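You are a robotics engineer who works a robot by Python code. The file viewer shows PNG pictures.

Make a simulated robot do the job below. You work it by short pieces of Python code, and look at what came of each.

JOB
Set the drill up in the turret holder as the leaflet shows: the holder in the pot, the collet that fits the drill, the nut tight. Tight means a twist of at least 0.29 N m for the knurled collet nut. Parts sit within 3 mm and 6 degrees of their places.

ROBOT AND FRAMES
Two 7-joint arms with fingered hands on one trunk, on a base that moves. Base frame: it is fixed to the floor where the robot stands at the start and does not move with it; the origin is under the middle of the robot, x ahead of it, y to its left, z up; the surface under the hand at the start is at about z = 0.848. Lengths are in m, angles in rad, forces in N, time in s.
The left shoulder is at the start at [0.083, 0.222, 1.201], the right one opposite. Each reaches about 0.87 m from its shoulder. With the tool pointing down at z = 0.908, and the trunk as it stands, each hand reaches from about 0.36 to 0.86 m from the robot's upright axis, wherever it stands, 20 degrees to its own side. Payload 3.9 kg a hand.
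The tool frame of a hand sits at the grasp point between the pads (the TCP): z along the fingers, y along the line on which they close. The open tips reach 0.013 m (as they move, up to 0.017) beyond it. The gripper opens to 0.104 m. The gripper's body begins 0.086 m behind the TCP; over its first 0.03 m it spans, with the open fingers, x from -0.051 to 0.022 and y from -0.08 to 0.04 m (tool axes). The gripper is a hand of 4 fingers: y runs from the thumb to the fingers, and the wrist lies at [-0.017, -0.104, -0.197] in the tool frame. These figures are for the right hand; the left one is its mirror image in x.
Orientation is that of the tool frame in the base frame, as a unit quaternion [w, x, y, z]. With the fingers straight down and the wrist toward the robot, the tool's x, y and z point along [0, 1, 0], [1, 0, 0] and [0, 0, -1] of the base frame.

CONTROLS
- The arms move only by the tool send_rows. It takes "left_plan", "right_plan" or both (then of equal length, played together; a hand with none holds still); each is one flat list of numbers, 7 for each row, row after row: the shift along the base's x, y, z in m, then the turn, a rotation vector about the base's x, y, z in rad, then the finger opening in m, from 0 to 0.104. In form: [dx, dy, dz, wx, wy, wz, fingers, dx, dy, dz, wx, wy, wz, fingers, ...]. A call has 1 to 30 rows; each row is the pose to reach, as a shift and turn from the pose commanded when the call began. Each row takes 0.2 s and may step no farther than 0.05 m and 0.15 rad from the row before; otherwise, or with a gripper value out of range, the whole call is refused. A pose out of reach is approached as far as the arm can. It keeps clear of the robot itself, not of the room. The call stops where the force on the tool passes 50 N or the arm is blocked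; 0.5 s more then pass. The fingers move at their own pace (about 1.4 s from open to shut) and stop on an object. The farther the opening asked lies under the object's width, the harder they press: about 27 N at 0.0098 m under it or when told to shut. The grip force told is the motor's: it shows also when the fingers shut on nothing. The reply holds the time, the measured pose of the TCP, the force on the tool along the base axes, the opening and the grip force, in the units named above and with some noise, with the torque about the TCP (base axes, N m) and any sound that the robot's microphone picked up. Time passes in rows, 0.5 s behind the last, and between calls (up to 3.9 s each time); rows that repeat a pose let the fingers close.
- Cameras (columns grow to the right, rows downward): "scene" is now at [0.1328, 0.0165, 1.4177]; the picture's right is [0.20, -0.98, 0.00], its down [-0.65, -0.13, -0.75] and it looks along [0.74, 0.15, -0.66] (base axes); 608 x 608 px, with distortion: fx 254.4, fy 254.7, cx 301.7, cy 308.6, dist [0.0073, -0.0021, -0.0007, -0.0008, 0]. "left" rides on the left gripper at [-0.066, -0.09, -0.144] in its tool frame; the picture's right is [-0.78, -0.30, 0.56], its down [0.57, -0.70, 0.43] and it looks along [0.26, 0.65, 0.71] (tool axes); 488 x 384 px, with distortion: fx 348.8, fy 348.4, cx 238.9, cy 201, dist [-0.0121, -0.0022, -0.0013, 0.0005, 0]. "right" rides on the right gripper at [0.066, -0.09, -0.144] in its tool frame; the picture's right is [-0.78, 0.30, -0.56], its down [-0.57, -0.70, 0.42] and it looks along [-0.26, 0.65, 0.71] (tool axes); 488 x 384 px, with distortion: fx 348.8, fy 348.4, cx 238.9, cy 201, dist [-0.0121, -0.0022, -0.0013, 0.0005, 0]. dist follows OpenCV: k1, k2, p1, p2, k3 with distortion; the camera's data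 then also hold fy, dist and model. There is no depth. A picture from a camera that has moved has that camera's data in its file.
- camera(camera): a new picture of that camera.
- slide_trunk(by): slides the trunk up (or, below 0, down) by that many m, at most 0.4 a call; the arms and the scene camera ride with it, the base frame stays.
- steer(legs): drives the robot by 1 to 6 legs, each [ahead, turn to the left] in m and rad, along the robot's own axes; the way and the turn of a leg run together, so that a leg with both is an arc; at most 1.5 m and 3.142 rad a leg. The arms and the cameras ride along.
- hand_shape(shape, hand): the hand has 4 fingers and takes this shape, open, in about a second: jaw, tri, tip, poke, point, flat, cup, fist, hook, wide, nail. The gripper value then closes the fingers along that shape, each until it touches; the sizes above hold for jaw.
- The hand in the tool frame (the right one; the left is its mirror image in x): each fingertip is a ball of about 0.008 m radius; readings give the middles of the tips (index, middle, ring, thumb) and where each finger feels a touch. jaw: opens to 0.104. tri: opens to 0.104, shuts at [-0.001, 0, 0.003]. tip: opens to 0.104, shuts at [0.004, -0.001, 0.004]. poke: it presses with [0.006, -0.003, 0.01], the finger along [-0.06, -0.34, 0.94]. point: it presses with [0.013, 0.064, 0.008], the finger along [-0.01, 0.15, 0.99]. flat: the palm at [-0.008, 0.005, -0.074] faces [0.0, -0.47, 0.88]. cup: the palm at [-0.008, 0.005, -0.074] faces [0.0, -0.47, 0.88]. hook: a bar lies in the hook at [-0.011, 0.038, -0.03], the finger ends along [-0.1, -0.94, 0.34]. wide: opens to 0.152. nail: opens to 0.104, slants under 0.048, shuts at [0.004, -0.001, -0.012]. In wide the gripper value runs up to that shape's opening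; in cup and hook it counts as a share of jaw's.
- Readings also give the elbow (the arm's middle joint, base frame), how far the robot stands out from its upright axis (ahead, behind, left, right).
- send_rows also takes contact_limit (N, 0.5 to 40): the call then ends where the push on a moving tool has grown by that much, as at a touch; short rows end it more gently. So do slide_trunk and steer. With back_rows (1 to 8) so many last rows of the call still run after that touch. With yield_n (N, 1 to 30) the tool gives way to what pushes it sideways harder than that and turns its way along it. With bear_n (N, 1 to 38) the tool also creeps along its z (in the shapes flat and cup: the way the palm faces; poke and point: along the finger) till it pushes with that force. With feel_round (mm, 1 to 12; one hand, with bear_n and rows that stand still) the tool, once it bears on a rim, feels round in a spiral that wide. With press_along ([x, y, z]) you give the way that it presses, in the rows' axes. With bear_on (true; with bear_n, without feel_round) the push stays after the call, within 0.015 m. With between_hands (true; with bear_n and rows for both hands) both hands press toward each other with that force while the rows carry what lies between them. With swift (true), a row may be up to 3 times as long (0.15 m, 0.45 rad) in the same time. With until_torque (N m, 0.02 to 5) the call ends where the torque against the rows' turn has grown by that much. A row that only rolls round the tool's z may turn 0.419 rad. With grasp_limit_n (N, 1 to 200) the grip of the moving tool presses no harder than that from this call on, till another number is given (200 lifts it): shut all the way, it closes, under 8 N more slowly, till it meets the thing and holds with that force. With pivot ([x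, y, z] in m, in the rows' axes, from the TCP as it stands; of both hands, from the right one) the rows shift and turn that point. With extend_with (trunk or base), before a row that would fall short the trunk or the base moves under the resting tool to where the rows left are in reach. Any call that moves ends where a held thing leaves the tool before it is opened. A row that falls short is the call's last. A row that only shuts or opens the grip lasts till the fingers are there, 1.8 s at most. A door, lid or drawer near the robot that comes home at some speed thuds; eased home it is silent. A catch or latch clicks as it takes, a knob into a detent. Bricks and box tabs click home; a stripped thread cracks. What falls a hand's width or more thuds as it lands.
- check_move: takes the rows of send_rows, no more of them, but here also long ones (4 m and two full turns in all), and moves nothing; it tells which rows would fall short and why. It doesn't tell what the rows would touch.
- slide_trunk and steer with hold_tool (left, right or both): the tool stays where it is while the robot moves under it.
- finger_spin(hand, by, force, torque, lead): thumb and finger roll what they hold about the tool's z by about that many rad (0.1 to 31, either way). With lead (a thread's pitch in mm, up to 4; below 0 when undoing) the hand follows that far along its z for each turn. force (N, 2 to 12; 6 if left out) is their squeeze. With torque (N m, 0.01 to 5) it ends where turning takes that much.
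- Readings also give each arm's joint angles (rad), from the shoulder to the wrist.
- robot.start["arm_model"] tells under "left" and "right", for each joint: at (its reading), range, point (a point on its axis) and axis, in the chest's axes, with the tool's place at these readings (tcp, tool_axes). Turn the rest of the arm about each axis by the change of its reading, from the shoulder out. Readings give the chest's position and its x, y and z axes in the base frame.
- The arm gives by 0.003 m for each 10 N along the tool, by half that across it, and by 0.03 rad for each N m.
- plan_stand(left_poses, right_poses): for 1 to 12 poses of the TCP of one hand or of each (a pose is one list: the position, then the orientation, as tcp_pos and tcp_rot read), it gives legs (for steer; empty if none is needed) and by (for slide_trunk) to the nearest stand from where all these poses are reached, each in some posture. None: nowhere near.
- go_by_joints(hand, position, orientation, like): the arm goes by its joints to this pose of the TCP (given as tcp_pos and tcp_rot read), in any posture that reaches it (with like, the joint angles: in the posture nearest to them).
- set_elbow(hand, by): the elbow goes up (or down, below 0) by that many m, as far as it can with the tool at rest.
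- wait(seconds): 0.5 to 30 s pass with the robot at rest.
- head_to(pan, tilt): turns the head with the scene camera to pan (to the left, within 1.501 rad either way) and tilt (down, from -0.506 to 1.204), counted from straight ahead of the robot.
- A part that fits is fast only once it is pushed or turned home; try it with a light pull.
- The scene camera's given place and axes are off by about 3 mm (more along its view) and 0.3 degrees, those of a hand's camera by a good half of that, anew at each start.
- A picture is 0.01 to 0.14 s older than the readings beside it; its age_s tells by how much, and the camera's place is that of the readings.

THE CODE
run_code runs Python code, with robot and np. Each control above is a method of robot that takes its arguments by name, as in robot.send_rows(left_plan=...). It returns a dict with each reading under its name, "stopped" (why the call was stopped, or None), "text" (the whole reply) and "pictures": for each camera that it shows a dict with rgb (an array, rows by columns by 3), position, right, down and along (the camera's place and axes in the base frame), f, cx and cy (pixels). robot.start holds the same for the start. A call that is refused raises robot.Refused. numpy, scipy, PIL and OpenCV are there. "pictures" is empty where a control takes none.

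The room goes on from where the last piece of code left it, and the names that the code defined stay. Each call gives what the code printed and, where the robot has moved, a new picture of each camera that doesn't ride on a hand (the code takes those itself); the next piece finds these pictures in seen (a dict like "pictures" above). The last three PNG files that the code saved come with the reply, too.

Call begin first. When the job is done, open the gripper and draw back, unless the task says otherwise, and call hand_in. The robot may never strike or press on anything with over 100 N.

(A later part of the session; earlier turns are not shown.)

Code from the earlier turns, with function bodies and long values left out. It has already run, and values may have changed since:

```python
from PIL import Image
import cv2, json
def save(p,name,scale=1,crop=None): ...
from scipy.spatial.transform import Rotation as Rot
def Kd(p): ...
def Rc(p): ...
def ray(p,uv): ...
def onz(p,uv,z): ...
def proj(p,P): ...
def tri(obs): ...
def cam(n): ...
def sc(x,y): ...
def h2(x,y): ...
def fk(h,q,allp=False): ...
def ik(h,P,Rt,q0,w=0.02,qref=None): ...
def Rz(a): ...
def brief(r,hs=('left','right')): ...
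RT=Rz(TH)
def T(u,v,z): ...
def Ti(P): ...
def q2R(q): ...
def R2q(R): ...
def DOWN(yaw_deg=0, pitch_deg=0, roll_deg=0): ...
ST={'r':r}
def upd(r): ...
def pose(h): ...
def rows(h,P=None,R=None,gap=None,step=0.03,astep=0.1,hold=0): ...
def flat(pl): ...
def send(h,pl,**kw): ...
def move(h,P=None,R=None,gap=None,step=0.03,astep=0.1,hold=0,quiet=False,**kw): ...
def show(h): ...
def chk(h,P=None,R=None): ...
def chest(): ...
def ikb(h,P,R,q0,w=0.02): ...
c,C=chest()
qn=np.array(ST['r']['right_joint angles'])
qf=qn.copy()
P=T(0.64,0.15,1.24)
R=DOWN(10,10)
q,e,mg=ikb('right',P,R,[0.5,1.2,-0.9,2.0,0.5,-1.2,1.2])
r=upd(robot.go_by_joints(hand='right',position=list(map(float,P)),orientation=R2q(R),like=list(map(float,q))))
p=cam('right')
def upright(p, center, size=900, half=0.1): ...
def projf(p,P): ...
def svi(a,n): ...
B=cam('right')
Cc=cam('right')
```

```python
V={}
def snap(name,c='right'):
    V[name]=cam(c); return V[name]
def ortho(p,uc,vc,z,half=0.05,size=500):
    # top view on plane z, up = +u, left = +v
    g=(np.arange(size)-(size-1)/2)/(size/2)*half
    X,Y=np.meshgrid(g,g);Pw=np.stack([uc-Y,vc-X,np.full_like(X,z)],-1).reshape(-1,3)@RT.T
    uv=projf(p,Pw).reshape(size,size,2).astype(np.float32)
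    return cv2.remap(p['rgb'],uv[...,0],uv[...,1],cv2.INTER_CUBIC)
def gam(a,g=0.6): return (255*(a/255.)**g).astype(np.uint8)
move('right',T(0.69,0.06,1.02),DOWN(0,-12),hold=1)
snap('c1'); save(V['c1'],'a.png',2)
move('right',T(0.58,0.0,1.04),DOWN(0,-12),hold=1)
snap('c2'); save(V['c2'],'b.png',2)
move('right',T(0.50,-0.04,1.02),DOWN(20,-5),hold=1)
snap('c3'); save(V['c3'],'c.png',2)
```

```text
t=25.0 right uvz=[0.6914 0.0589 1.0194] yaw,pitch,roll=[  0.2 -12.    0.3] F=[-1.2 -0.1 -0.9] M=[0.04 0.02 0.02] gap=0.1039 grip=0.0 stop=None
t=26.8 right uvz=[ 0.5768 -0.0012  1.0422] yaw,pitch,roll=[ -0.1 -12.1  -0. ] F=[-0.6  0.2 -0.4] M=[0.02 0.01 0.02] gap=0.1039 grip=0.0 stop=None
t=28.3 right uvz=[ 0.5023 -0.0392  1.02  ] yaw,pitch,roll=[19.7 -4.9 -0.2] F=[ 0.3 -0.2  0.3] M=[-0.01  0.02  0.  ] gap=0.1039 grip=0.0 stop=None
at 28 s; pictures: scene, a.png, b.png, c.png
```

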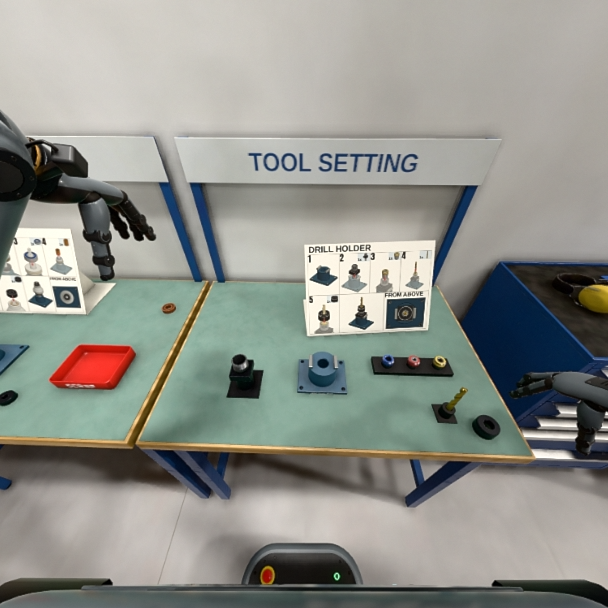

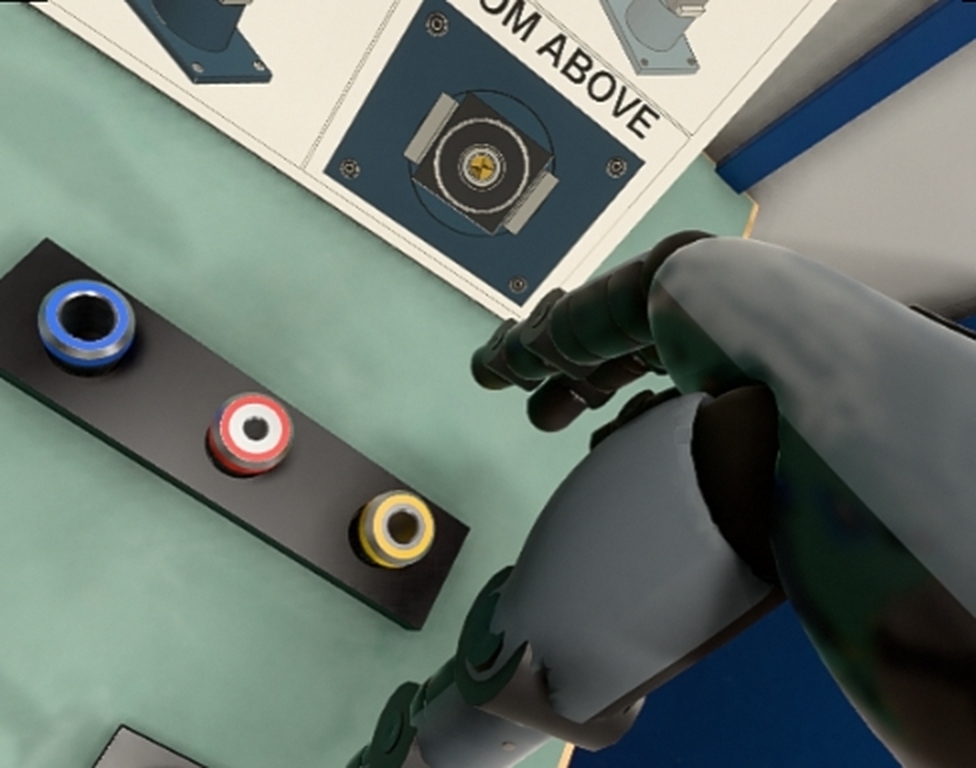

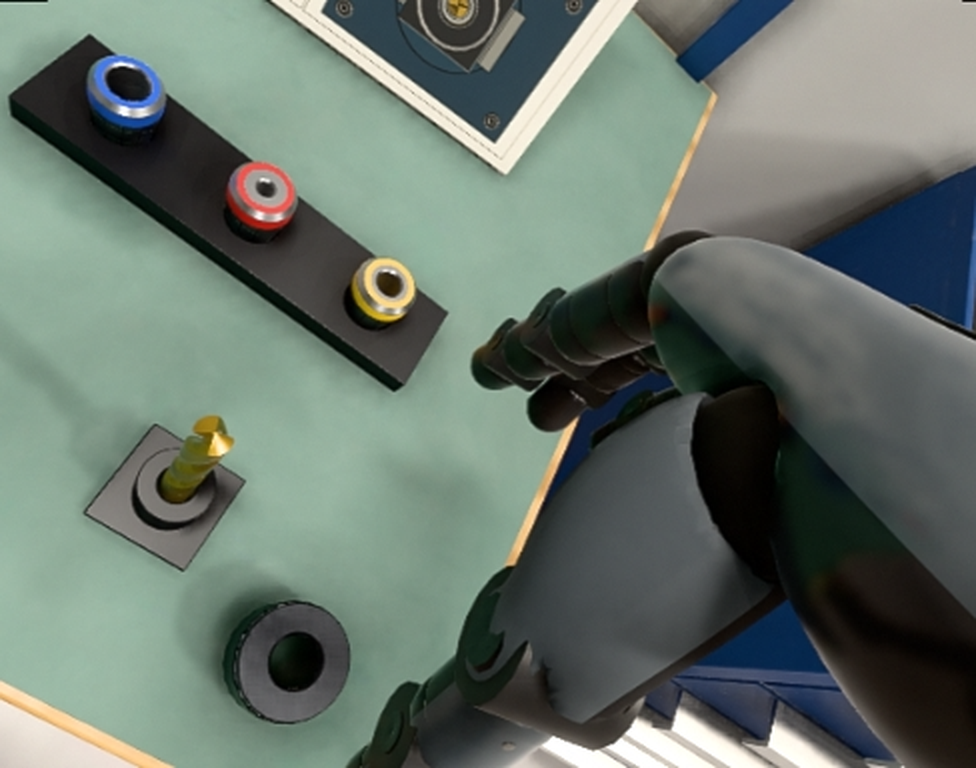

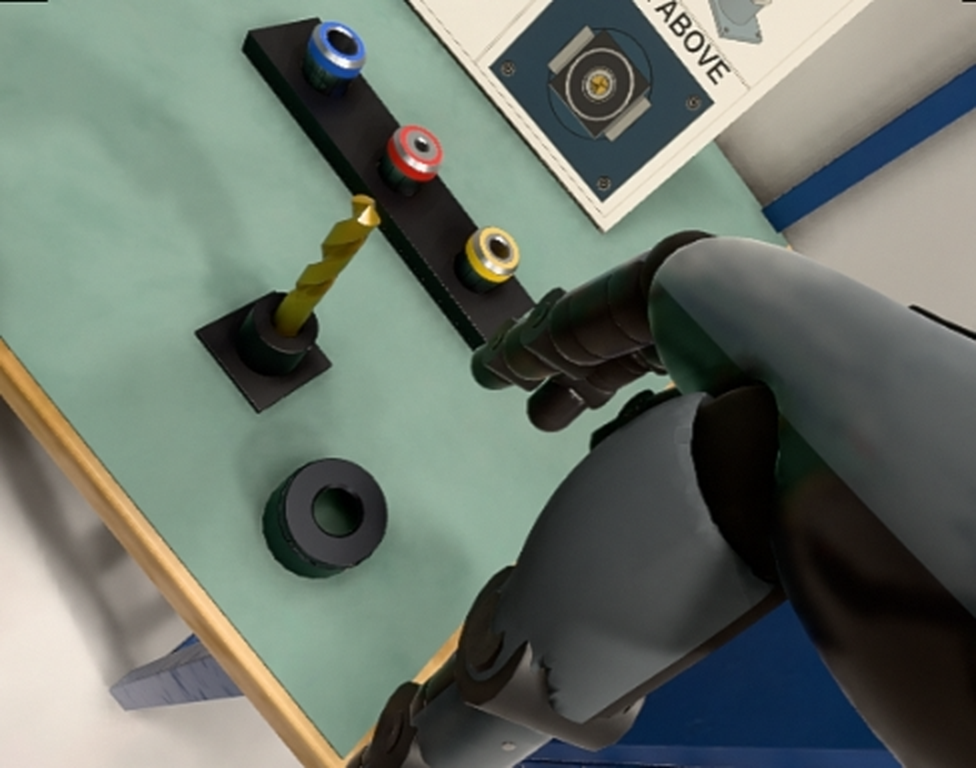

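```python
move('right',T(0.52,-0.02,1.08),DOWN(10,-5))
move('right',T(0.60,0.28,1.06),DOWN(20,0),hold=1)
snap('p1'); save(V['p1'],'a.png',2)
move('right',T(0.70,0.33,1.05),DOWN(0,-15),hold=1)
snap('p2'); save(V['p2'],'b.png',2)
move('right',T(0.70,0.36,1.04),DOWN(70,0),hold=1)
snap('p3'); save(V['p3'],'c.png',2)
print(ST['r']['right_joint angles'],ST['r']['right_elbow'])
```

```text
t=29.5 right uvz=[ 0.5191 -0.0216  1.0797] yaw,pitch,roll=[10.5 -5.3 -0. ] F=[-1.  -0.1 -0.4] M=[-0.01  0.02  0.04] gap=0.1039 grip=0.1 stop=None
t=33.5 right uvz=[0.5991 0.281  1.0597] yaw,pitch,roll=[19.8  0.2 -0.1] F=[ 0.3 -0.  -1.1] M=[0.01 0.01 0.01] gap=0.1039 grip=0.0 stop=None
t=35.1 right uvz=[0.699  0.3328 1.0488] yaw,pitch,roll=[  0.  -15.1   0.4] F=[-0.7 -0.4  0.4] M=[-0.02  0.03 -0.02] gap=0.1039 grip=0.0 stop=None
t=38.3 right uvz=[0.7024 0.3599 1.0412] yaw,pitch,roll=[69.8 -0.1  0.1] F=[-0.3  0.2  0.3] M=[ 0.   -0.04 -0.02] gap=0.1039 grip=0.0 stop=None
[0.524, 0.37, -0.279, 1.876, 0.944, -1.628, -0.447] [0.4193, 0.0124, 1.0736]
at 38 s; pictures: scene, a.png, b.png, c.png
```

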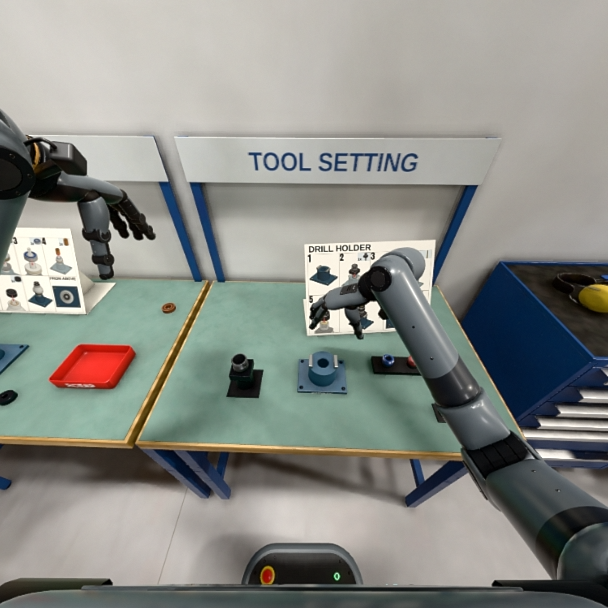

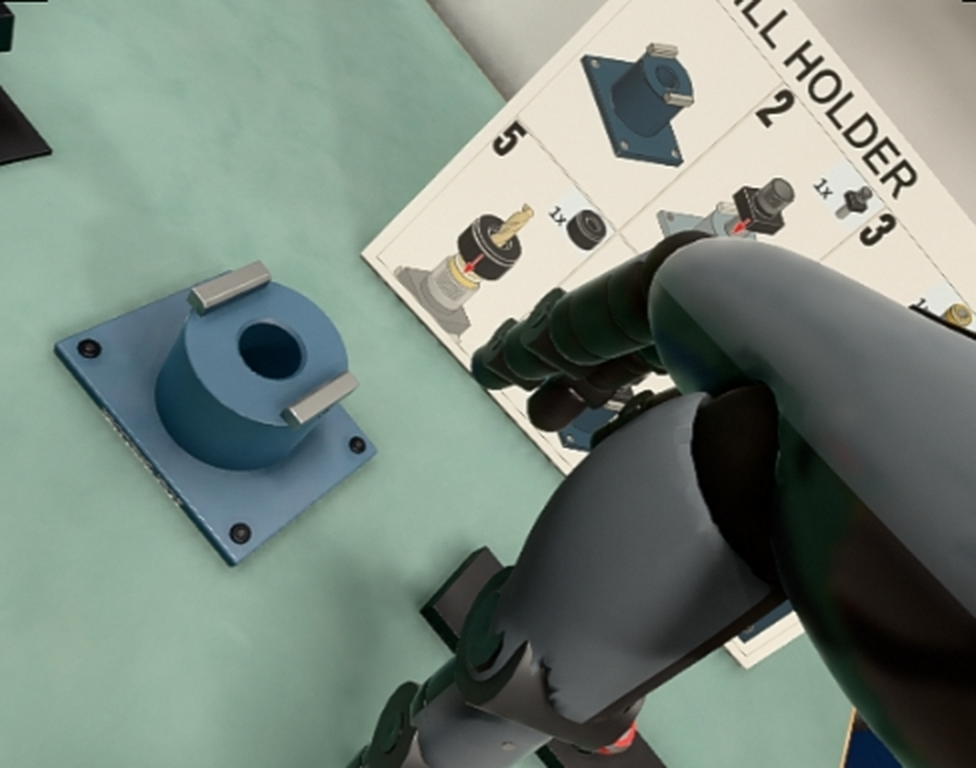

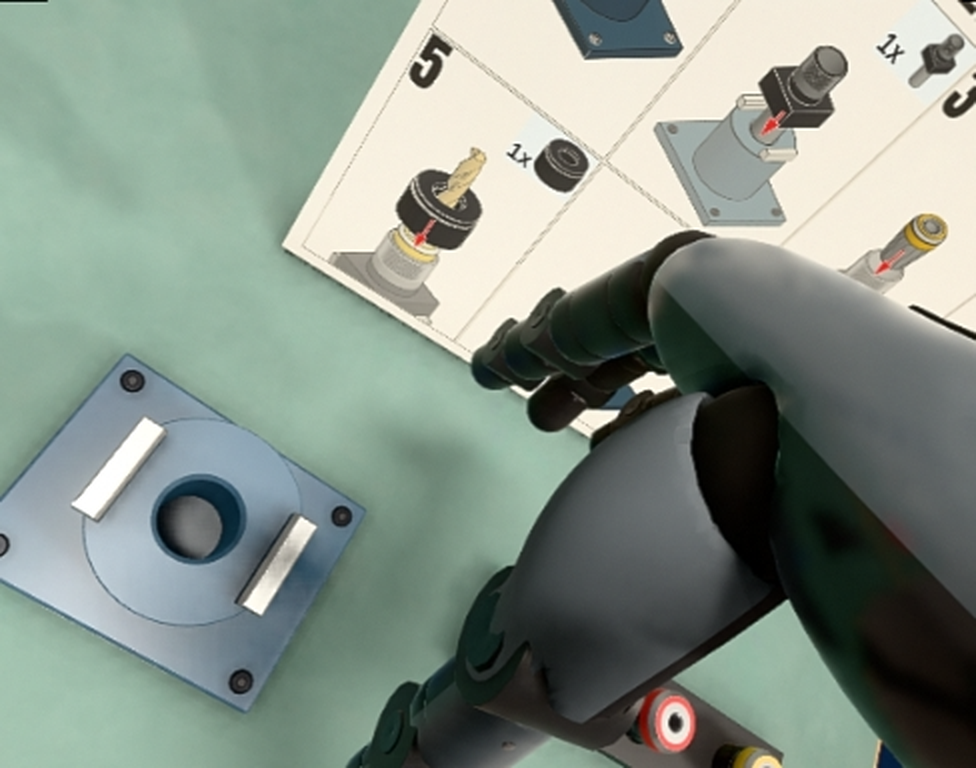

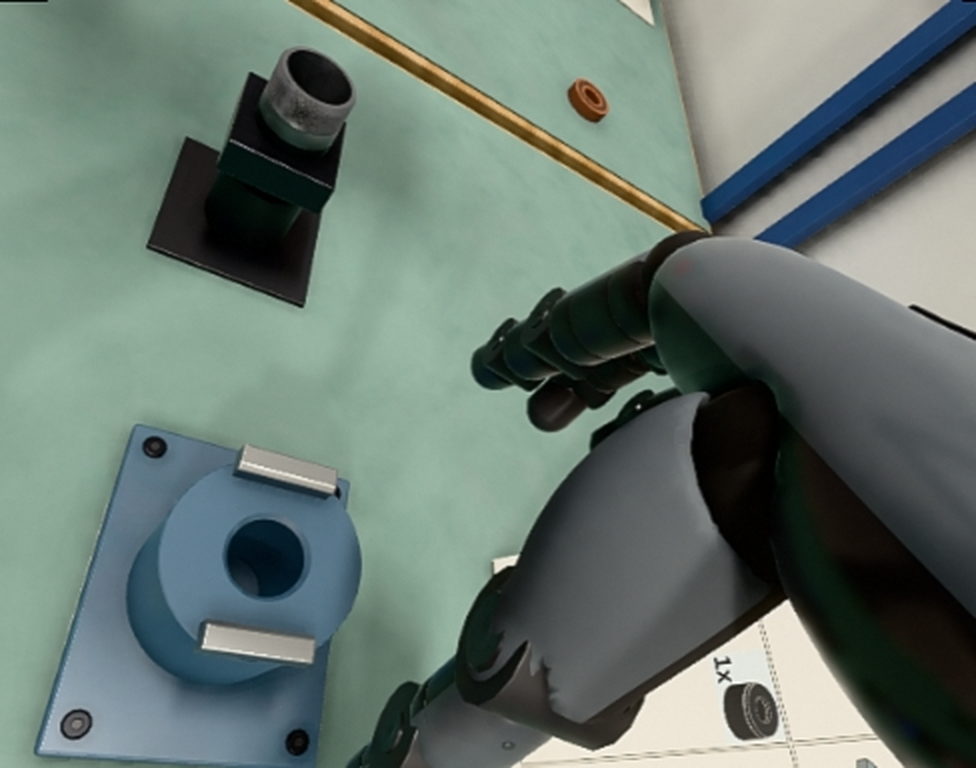

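```python
r=upd(robot.set_elbow(hand='right',by=0.15)); print(r['right_joint angles'],Ti(r['right_elbow']))
move('left',T(0.62,0.86,1.20),DOWN(0,0))
move('right',T(0.68,0.52,1.07),DOWN(60,-5),hold=1)
snap('h1'); save(V['h1'],'a.png',2); print(Ti(ST['r']['right_elbow']))
move('right',T(0.66,0.56,1.08),DOWN(10,-15),hold=1)
snap('h2'); save(V['h2'],'b.png',2); print(Ti(ST['r']['right_elbow']))
move('right',T(0.58,0.52,1.05),DOWN(15,5),hold=1)
snap('h3'); save(V['h3'],'c.png',2)
print(ST['r']['right_joint angles'],Ti(ST['r']['right_elbow']))
```

```text
[0.876, 1.009, -0.864, 1.934, 1.443, -1.04, -0.222] [0.4273 0.0131 1.2162]
t=42.2 left uvz=[0.6236 0.8588 1.1997] yaw,pitch,roll=[-0.  -0.2  0.3] F=[-0.8  0.5  0. ] M=[-0.02  0.03 -0.01] gap=0.1039 grip=0.1 stop=None
t=44.0 right uvz=[0.679  0.5199 1.0705] yaw,pitch,roll=[60.3 -4.8  0.3] F=[ 0.1 -0.4 -0.1] M=[-0.01 -0.    0.04] gap=0.1039 grip=0.1 stop=None
[0.4942 0.1198 1.2218]
t=46.3 right uvz=[0.6602 0.5602 1.0797] yaw,pitch,roll=[  9.5 -15.   -0.4] F=[-0.2  0.1  0.3] M=[ 0.01 -0.01  0.04] gap=0.1039 grip=0.1 stop=None
[0.5145 0.2045 1.2287]
t=47.8 right uvz=[0.5793 0.5213 1.0523] yaw,pitch,roll=[15.2  4.7 -0.1] F=[-0.1  0.3 -0.3] M=[ 0.04 -0.03  0.02] gap=0.1039 grip=0.1 stop=None
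[1.08, 0.588, -1.351, 2.234, 0.421, -1.609, 1.55] [0.4922 0.1287 1.1974]
at 48 s; pictures: scene, a.png, b.png, c.png
```

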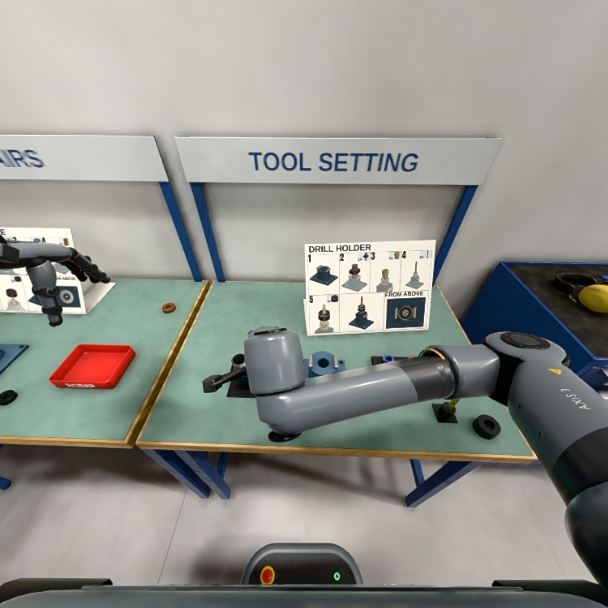

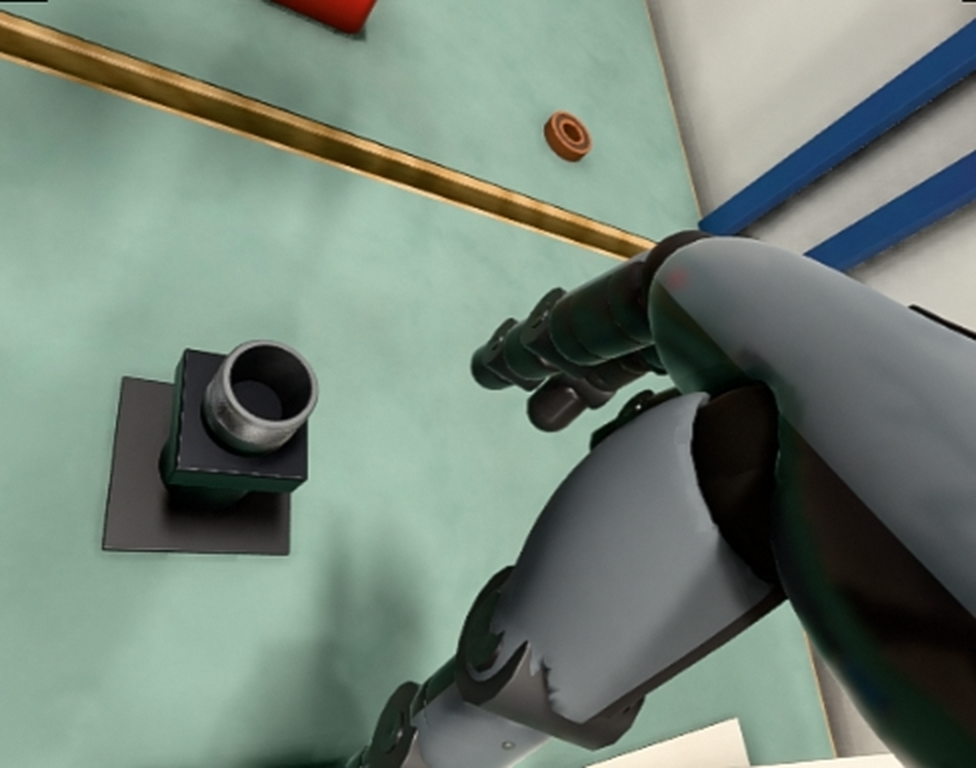

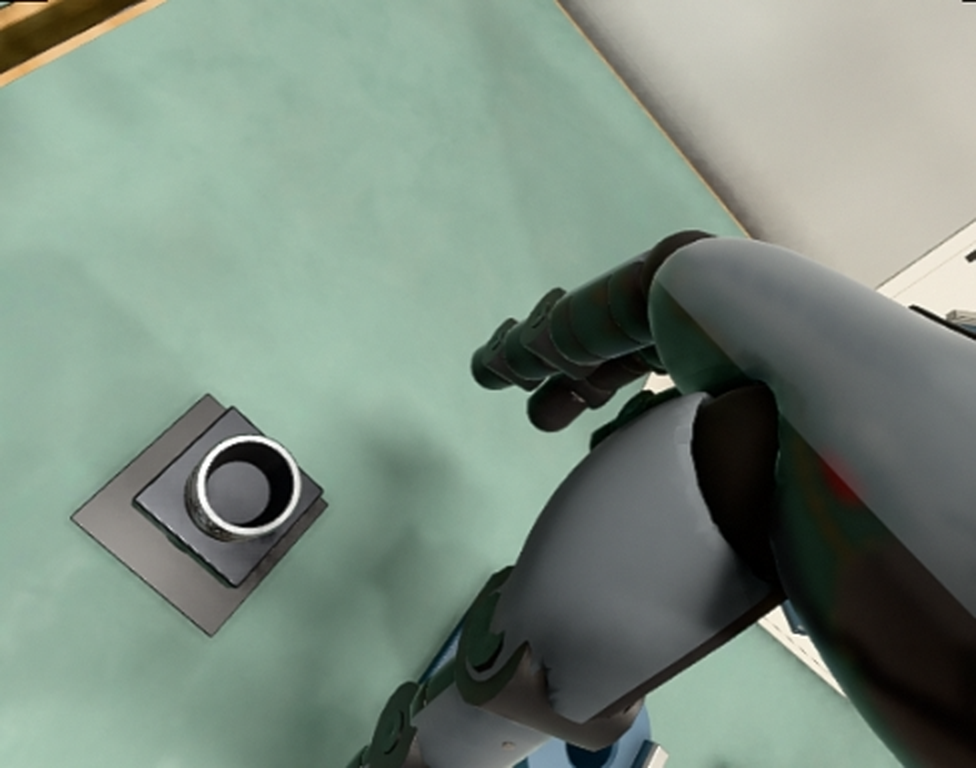

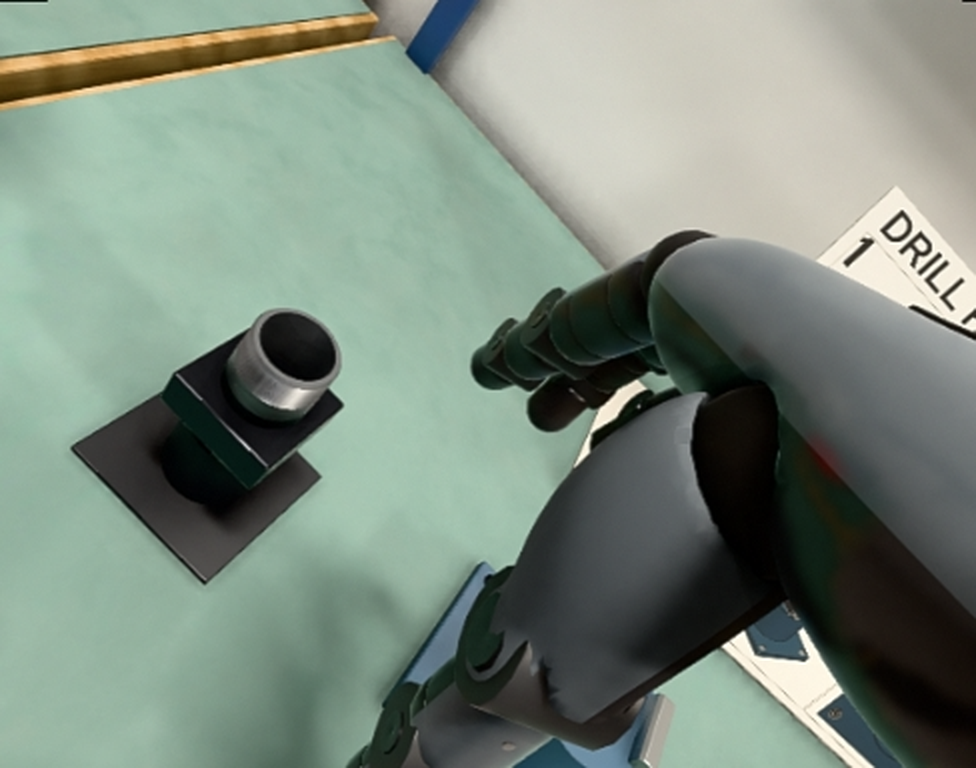

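```python
def t2(name,**kw):
    X,res=tri([(V[k],h2(*v)) for k,v in kw.items()]); print(name,Ti(X),[list(map(float,x)) for x in res]); return Ti(X)
t2('pot hole',p1=(272,349),p2=(198,519),p3=(266,558))
t2('bolt FL',p1=(89,348),p2=(1,545),p3=(154,447))
t2('bolt FR',p1=(240,533),p2=(240,682),p3=(76,724))
t2('bolt BR',p1=(357,444),p2=(341,516),p3=(296,741))
t2('holder top',p3=(319,76),h1=(271,382),h2=(248,486),h3=(297,347))
t2('fl FL',p3=(252,71),h1=(186,349),h2=(134,499),h3=(176,373))
t2('fl FR',p3=(229,139),h1=(176,468),h2=(237,586),h3=(270,468))
t2('fl BR',p3=(334,189),h1=(307,480),h2=(323,489),h3=(343,404))
t2('fl FR low',p3=(218,166),h1=(167,484),h3=(250,489))
t2('st FL',p3=(187,137),h1=(123,377),h2=(71,517),h3=(71,447))
t2('st FR',p3=(147,245),h1=(103,549),h2=(212,635),h3=(205,583))
t2('st BR',p3=(304,305),h1=(290,554),h2=(327,503),h3=(321,477))
t2('blue',c1=(88,317),c2=(128,81),c3=(342,41))
t2('red',c1=(255,428),c2=(266,187),c3=(422,145))
t2('yellow',c1=(402,526),c2=(389,282),c3=(499,247))
t2('nut',c2=(295,661),c3=(338,510))
t2('drill tip',c2=(213,436),c3=(369,208))
t2('drill stand',c2=(177,486),c3=(287,323))
t2('dstand FL',c2=(84,512),c3=(195,333))
t2('dstand FR',c2=(184,570),c3=(258,412))
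t2('dstand BR',c2=(246,481),c3=(331,364))
```

```text
pot hole [0.6857 0.3857 0.9199] [[-0.1, 0.1], [0.3, -0.0], [0.1, -0.3]]
bolt FL [0.6425 0.4442 0.8625] [[1.3, 0.3], [-2.9, 0.4], [0.3, 0.9]]
bolt FR [0.6416 0.3271 0.8618] [[0.1, -0.2], [0.0, -0.3], [-0.6, 0.3]]
bolt BR [0.7292 0.327  0.8629] [[0.0, -0.1], [-0.4, 0.1], [0.1, 0.4]]
holder top [0.6562 0.6064 0.9675] [[-0.1, 0.3], [-1.6, 0.6], [-0.3, -0.7], [1.0, -1.1]]
fl FL [0.6299 0.6333 0.9316] [[-0.3, 0.1], [-0.8, 0.7], [-0.2, -0.4], [0.5, -1.0]]
fl FR [0.6298 0.5789 0.9317] [[0.7, 0.1], [-0.6, 1.1], [-0.5, 0.5], [-0.3, -0.9]]
fl BR [0.6844 0.5794 0.9306] [[0.2, 0.6], [-0.8, -0.0], [-0.6, 0.2], [0.8, -0.7]]
fl FR low [0.6294 0.5789 0.9113] [[-0.4, 0.5], [-1.1, 0.1], [0.6, -1.4]]
st FL [0.6129 0.6512 0.8531] [[-0.1, 0.1], [-0.8, 0.8], [-0.8, -0.3], [0.8, -0.9]]
st FR [0.6124 0.5622 0.8529] [[0.3, 0.3], [-0.9, 0.6], [-1.1, 0.1], [0.9, -0.9]]
st BR [0.7017 0.5621 0.8531] [[0.1, 0.5], [-0.9, 0.2], [-0.2, 0.2], [0.4, -1.0]]
blue [0.7257 0.1917 0.8935] [[0.4, -0.8], [-0.8, 1.4], [0.6, -0.4]]
red [0.7255 0.1165 0.8935] [[0.6, -0.7], [-0.8, 1.1], [0.4, -0.4]]
yellow [0.7248 0.0417 0.8937] [[0.2, -0.6], [-0.8, 1.0], [0.7, -0.3]]
nut [ 0.5482 -0.0174  0.8756] [[-0.4, 0.0], [0.3, 0.1]]
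drill tip [0.5851 0.067  0.9757] [[-0.1, -0.0], [0.1, 0.0]]
drill stand [0.5854 0.0669 0.8804] [[-0.2, -0.0], [0.2, 0.1]]
dstand FL [0.5617 0.0926 0.8465] [[-0.4, -0.0], [0.3, 0.1]]
dstand FR [0.561  0.0428 0.8482] [[-0.9, 0.0], [0.7, 0.3]]
dstand BR [0.6102 0.0427 0.8501] [[-1.1, -0.0], [0.9, 0.4]]
at 48 s; pictures: none, as the robot has not moved
```

```python
from PIL import ImageDraw
def grid(a,half,stepmm=5,label=''):
    im=Image.fromarray(a);d=ImageDraw.Draw(im,'RGBA');n=a.shape[0];k=n/2/half/1000
    m=int(half*1000//stepmm)
    for i in range(-m,m+1):
        x=(n-1)/2+i*stepmm*k;col=(255,0,0,140) if i==0 else (255,255,0,60)
        d.line([(x,0),(x,n)],fill=col);d.line([(0,x),(n,x)],fill=col)
        if i%2==0: d.text((x+1,n-12),str(-i*stepmm),fill=(255,255,255,255)); d.text((1,x+1),str(-i*stepmm),fill=(255,255,255,255))
    d.text((30,2),label,fill=(255,0,255,255))
    return np.array(im)
def tile(L,nc):
    while len(L)%nc: L=L+[np.zeros_like(L[0])]
    return np.vstack([np.hstack(L[i:i+nc]) for i in range(0,len(L),nc)])
def og(k,u,v,z,half,size=400,g=0.8,st=5): return grid(gam(ortho(V[k],u,v,z,half,size),g),half,st,k)
svi(tile([og('c1',0.7257,0.1917,0.8935,0.025),og('c1',0.7255,0.1165,0.8935,0.025),og('c1',0.7248,0.0417,0.8935,0.025),
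          og('c2',0.5851,0.067,0.972,0.025),og('c2',0.5854,0.067,0.8804,0.025),og('c2',0.5482,-0.0174,0.8756,0.03)],3),'a.png')
svi(tile([og(k,0.6857,0.3857,0.9199,0.05) for k in ('p1','p2','p3')]+[og(k,0.6857,0.3857,0.930,0.05) for k in ('p1','p2','p3')],3),'b.png')
svi(tile([og(k,0.657,0.6064,0.9675,0.04) for k in ('h1','h2','h3')]+[og(k,0.657,0.6064,0.9315,0.04,g=0.5) for k in ('h1','h2','h3')],3),'c.png')
```

```text
at 48 s; pictures: a.png, b.png, c.png
```

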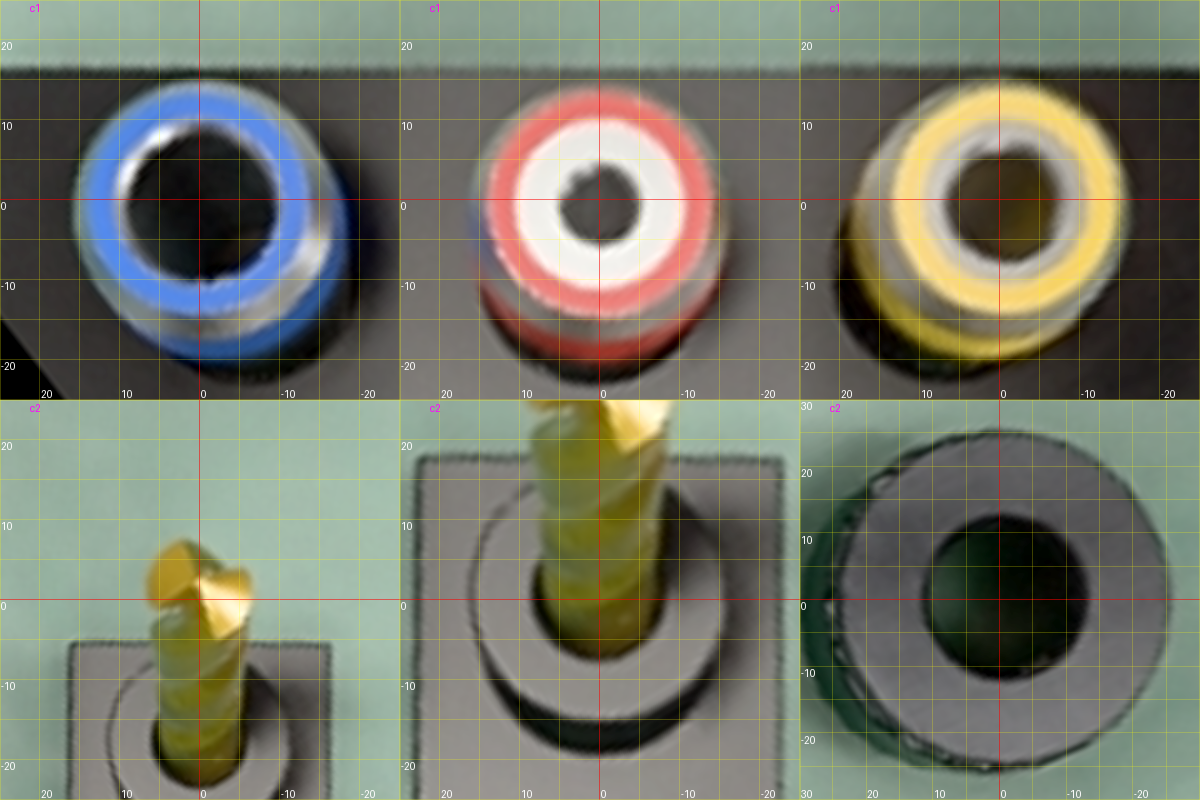

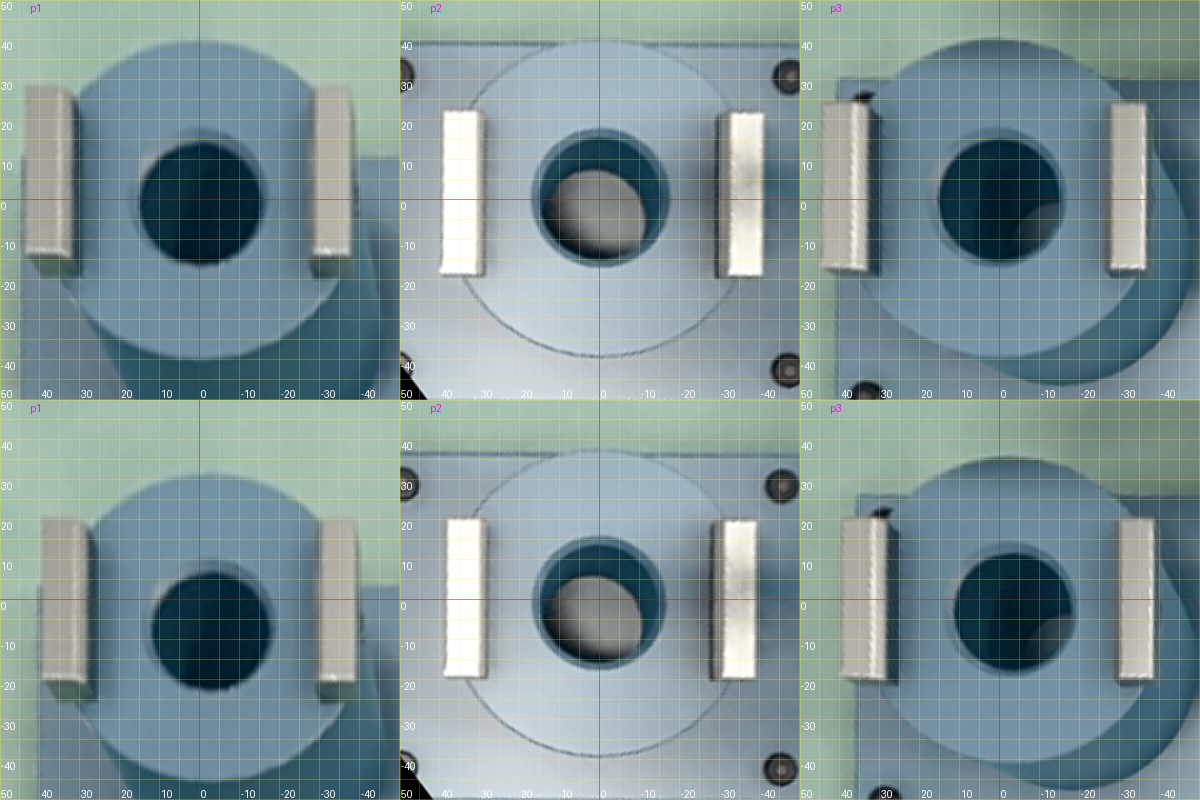

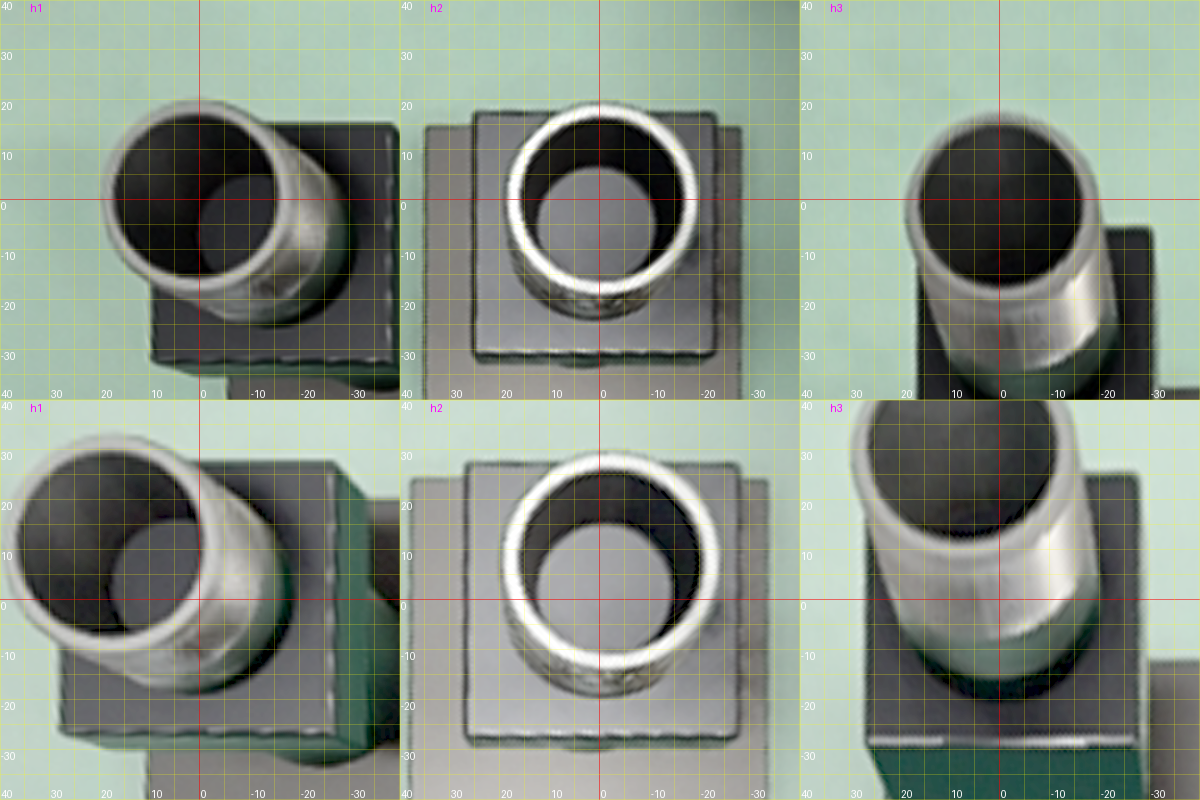

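```python
HO=np.array([0.657,0.6064]); POT=np.array([0.6857,0.3857])
move('right',T(*HO,1.06),DOWN(0,0),hold=1)
print(ST['r']['right_joint angles'],Ti(ST['r']['right_elbow']))
r=upd(robot.hand_shape(shape='tri',hand='right'))
def grip(h,g,n=2,**kw):
    return send(h,[[0,0,0,0,0,0,g]]*n,**kw)
for g in (0.085,0.055,0.033,0.013,0.085):
    r=grip('right',g); print(g,r['right_finger_gap'],r['right_fingertips'])
    if g in(0.055,0.013): save(cam('right'),'a.png' if g==0.055 else 'b.png',2)
print(r['text'])
chk('right',T(*HO,0.93),DOWN(0,0))
```

```text
t=49.3 right uvz=[0.6574 0.6037 1.0597] yaw,pitch,roll=[0.3 0.1 0.1] F=[-1.1 -0.8 -0.1] M=[ 0.02 -0.    0.02] gap=0.1039 grip=0.0 stop=None
[1.248, 0.225, -1.262, 1.67, 0.597, -1.662, 1.613] [0.5092 0.242  1.211 ]
0.085 0.0853 [[0.0111, 0.0497, 0.0045], [-0.0108, 0.0499, 0.0036], [-0.0299, -0.0069, -0.0537], [0.0002, -0.0508, 0.0037]]
0.055 0.0546 [[0.0097, 0.0349, 0.0037], [-0.0116, 0.0355, 0.0036], [-0.0299, -0.0069, -0.0537], [0.0005, -0.0354, 0.0027]]
0.033 0.032 [[0.0087, 0.0228, 0.0035], [-0.0108, 0.0243, 0.0034], [-0.0299, -0.0069, -0.0537], [0.0001, -0.0243, 0.0027]]
0.013 0.0109 [[0.0077, 0.0142, 0.0036], [-0.0115, 0.015, 0.0043], [-0.0299, -0.0069, -0.0537], [-0.0003, -0.0148, 0.0027]]
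0.085 0.0881 [[0.0105, 0.0502, 0.0049], [-0.0114, 0.0501, 0.0039], [-0.0299, -0.0069, -0.0537], [0.0008, -0.0522, 0.0036]]
time_s: 57.1
left_tcp_pos: [0.8405, 0.6476, 1.2009]
left_tcp_rot: [-0.003, 0.801, 0.599, 0.0]
left_wrist_force: [-0.5, 0.0, 0.7]
left_mean force: [0.16, 0.11, 0.08]
left_moment: [0.02, 0.02, 0.01]
left_finger_gap: 0.1039
left_grip_force: 0.1
left_shape: jaw
left_fingertips: [[-0.0119, 0.0592, 0.0035], [0.0108, 0.0601, 0.0043], [0.0344, 0.0604, 0.0001], [0.0003, -0.0604, 0.0009]]
left_joint angles: [0.098, 1.127, 0.401, 2.166, 1.154, -1.628, 0.375]
left_elbow: [0.4924, 0.8143, 1.1805]
right_tcp_pos: [0.8012, 0.3942, 1.0581]
right_tcp_rot: [0.0, 0.799, 0.601, 0.001]
right_wrist_force: [0.2, -0.3, 0.6]
right_mean force: [0.15, 0.1, 0.14]
right_moment: [0.0, 0.03, -0.01]
right_finger_gap: 0.0881
right_grip_force: 0.0
right_shape: tri
right_fingertips: [[0.0105, 0.0502, 0.0049], [-0.0114, 0.0501, 0.0039], [-0.0299, -0.0069, -0.0537], [0.0008, -0.0522, 0.0036]]
right_joint angles: [1.246, 0.225, -1.264, 1.672, 0.595, -1.662, 1.613]
right_elbow: [0.5568, 0.0885, 1.211]
right joints allow a turn about the tool's z of: [1.222, -2.618]
trunk travel left (down, up): [-0.745, 0.195]
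robot x, y, heading: [0.2555, 0.369, -0.262]
stands out: [0.598, 0.244, 0.565, 0.289]
chest position: [0.2547, 0.3705, 1.2914]
chest axes: [[0.9666, -0.2564, -0.0001], [0.2564, 0.9666, -0.0002], [0.0002, 0.0001, 1.0]]
head pan, tilt: [0.002, 0.75]
every row is in reach
right fingertips at the last pose, as now bent (base frame): [[0.853, 0.393, 0.925], [0.846, 0.372, 0.926], [0.786, 0.37, 0.984], [0.752, 0.411, 0.927]]
at 57 s; pictures: scene, a.png, b.png
```

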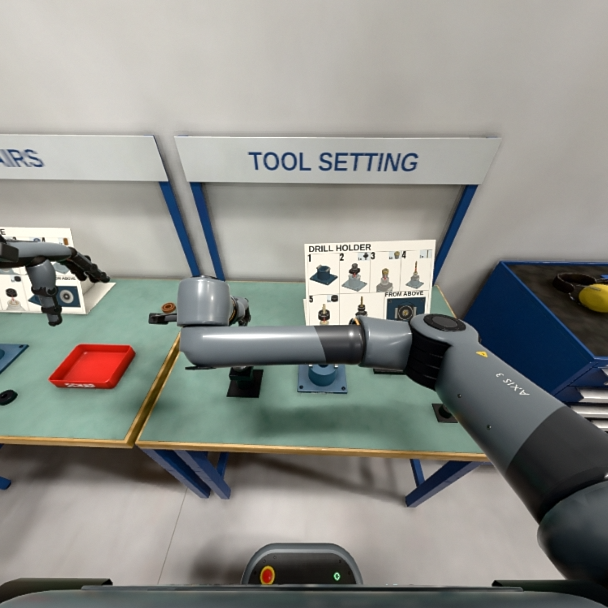

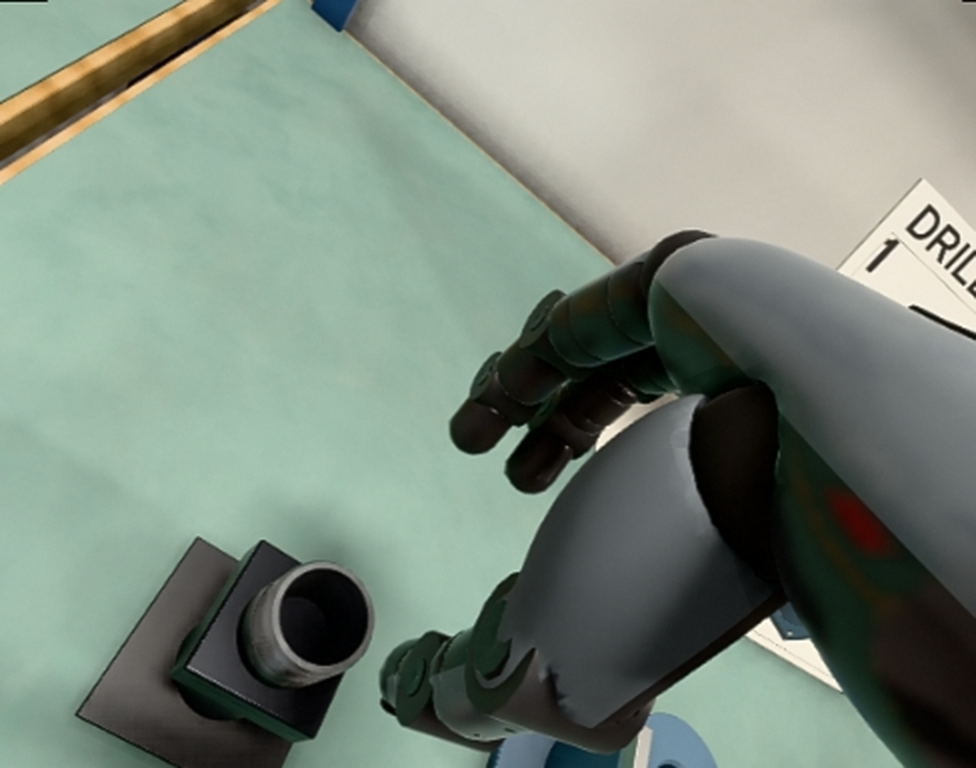

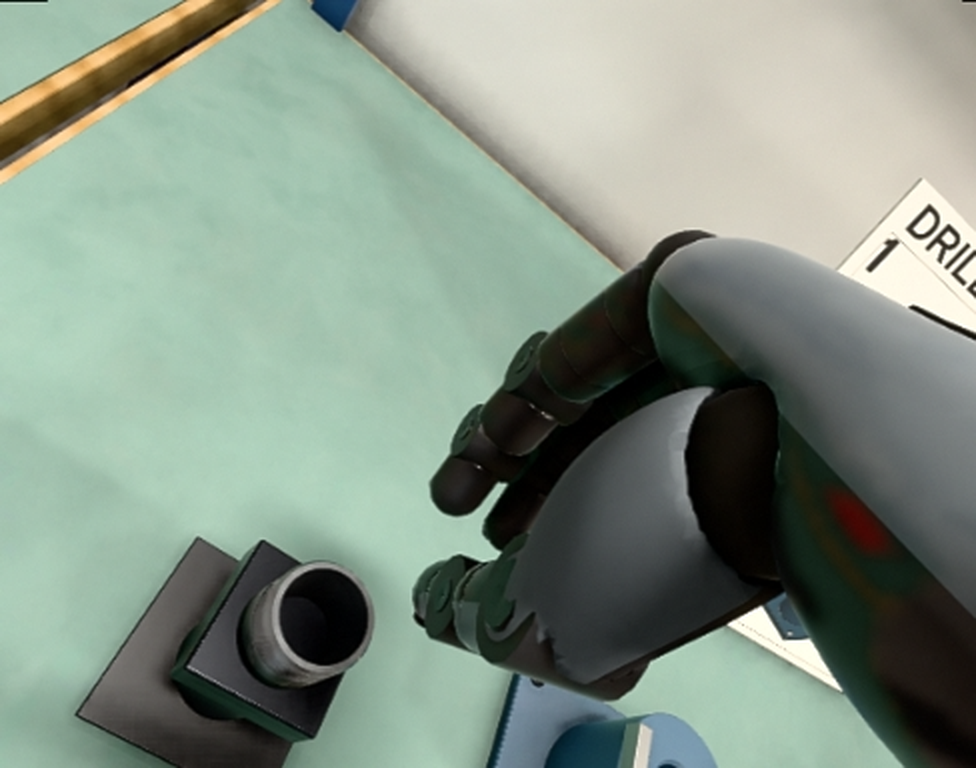

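```python
def fine(h,P,R=None,tol=0.0004,n=3,**kw):
    for i in range(n):
        p,R0=pose(h)
        if np.linalg.norm(p-P)<tol and (R is None or Rot.from_matrix(R@R0.T).magnitude()<0.004): break
        r=move(h,P,R,hold=2,quiet=True,**kw)
        if r['stopped']: break
    show(h); return ST['r']
def wait(s=0.5): return upd(robot.wait(seconds=s))
move('right',T(*HO,0.99),DOWN(0,0),step=0.015,hold=1)
fine('right',T(HO[0],HO[1]+0.0005,0.99),DOWN(0,0))
snap('h4'); 
r=move('right',T(HO[0],HO[1]+0.0005,0.928),DOWN(0,0),step=0.005,contact_limit=4,hold=2)
snap('h5'); save(V['h5'],'a.png',2)
svi(tile([og('h4',0.657,0.6064,0.9675,0.04),og('h4',0.657,0.6064,0.9315,0.04,g=0.5),og('h5',0.657,0.6064,0.9675,0.04),og('h5',0.657,0.6064,0.9315,0.04,g=0.5)],2),'b.png')
print(r['text'])
```

```text
t=59.1 right uvz=[0.6564 0.6072 0.9907] yaw,pitch,roll=[-0.2  0.2  0. ] F=[-0.1 -0.4  0.3] M=[ 0.03 -0.02  0.  ] gap=0.0881 grip=0.1 stop=None
t=61.2 right uvz=[0.6566 0.609  0.9898] yaw,pitch,roll=[ 0.1  0.1 -0.1] F=[-0.7  0.3  0. ] M=[-0.03  0.   -0.03] gap=0.0881 grip=0.0 stop=None
t=64.4 right uvz=[0.6582 0.6064 0.9267] yaw,pitch,roll=[0.1 0.2 0.1] F=[-0.1 -0.4  0.3] M=[-0.01  0.01 -0.01] gap=0.0881 grip=0.0 stop=None
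time_s: 64.4
left_tcp_pos: [0.8405, 0.6476, 1.2009]
left_tcp_rot: [-0.003, 0.801, 0.599, 0.0]
left_wrist_force: [-0.1, 0.6, -1.0]
left_mean force: [-0.01, 0.31, -0.23]
left_moment: [0.03, 0.03, 0.01]
left_finger_gap: 0.1039
left_grip_force: 0.2
left_shape: jaw
left_fingertips: [[-0.0119, 0.0592, 0.0035], [0.0108, 0.0601, 0.0043], [0.0344, 0.0604, 0.0001], [0.0003, -0.0604, 0.0009]]
left_joint angles: [0.098, 1.127, 0.401, 2.166, 1.152, -1.628, 0.375]
left_elbow: [0.4924, 0.8143, 1.1805]
right_tcp_pos: [0.8025, 0.3961, 0.9267]
right_tcp_rot: [0.001, 0.8, 0.6, 0.002]
right_wrist_force: [-0.2, -0.4, 0.3]
right_mean force: [0.09, 0.06, 0.12]
right_moment: [-0.01, 0.01, -0.01]
right_finger_gap: 0.0881
right_grip_force: 0.0
right_shape: tri
right_fingertips: [[0.0105, 0.0502, 0.0049], [-0.0114, 0.0501, 0.0039], [-0.0299, -0.0069, -0.0537], [0.0008, -0.0522, 0.0036]]
right_joint angles: [1.098, 0.155, -1.461, 1.478, 0.431, -1.44, 1.695]
right_elbow: [0.5338, 0.1008, 1.1633]
right joints allow a turn about the tool's z of: [0.873, -1.396]
trunk travel left (down, up): [-0.745, 0.195]
robot x, y, heading: [0.2555, 0.369, -0.262]
stands out: [0.598, 0.244, 0.565, 0.287]
chest position: [0.2546, 0.3705, 1.2917]
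chest axes: [[0.9666, -0.2564, -0.0001], [0.2564, 0.9666, -0.0002], [0.0001, 0.0002, 1.0]]
head pan, tilt: [0.002, 0.75]
at 64 s; pictures: scene, a.png, b.png
```

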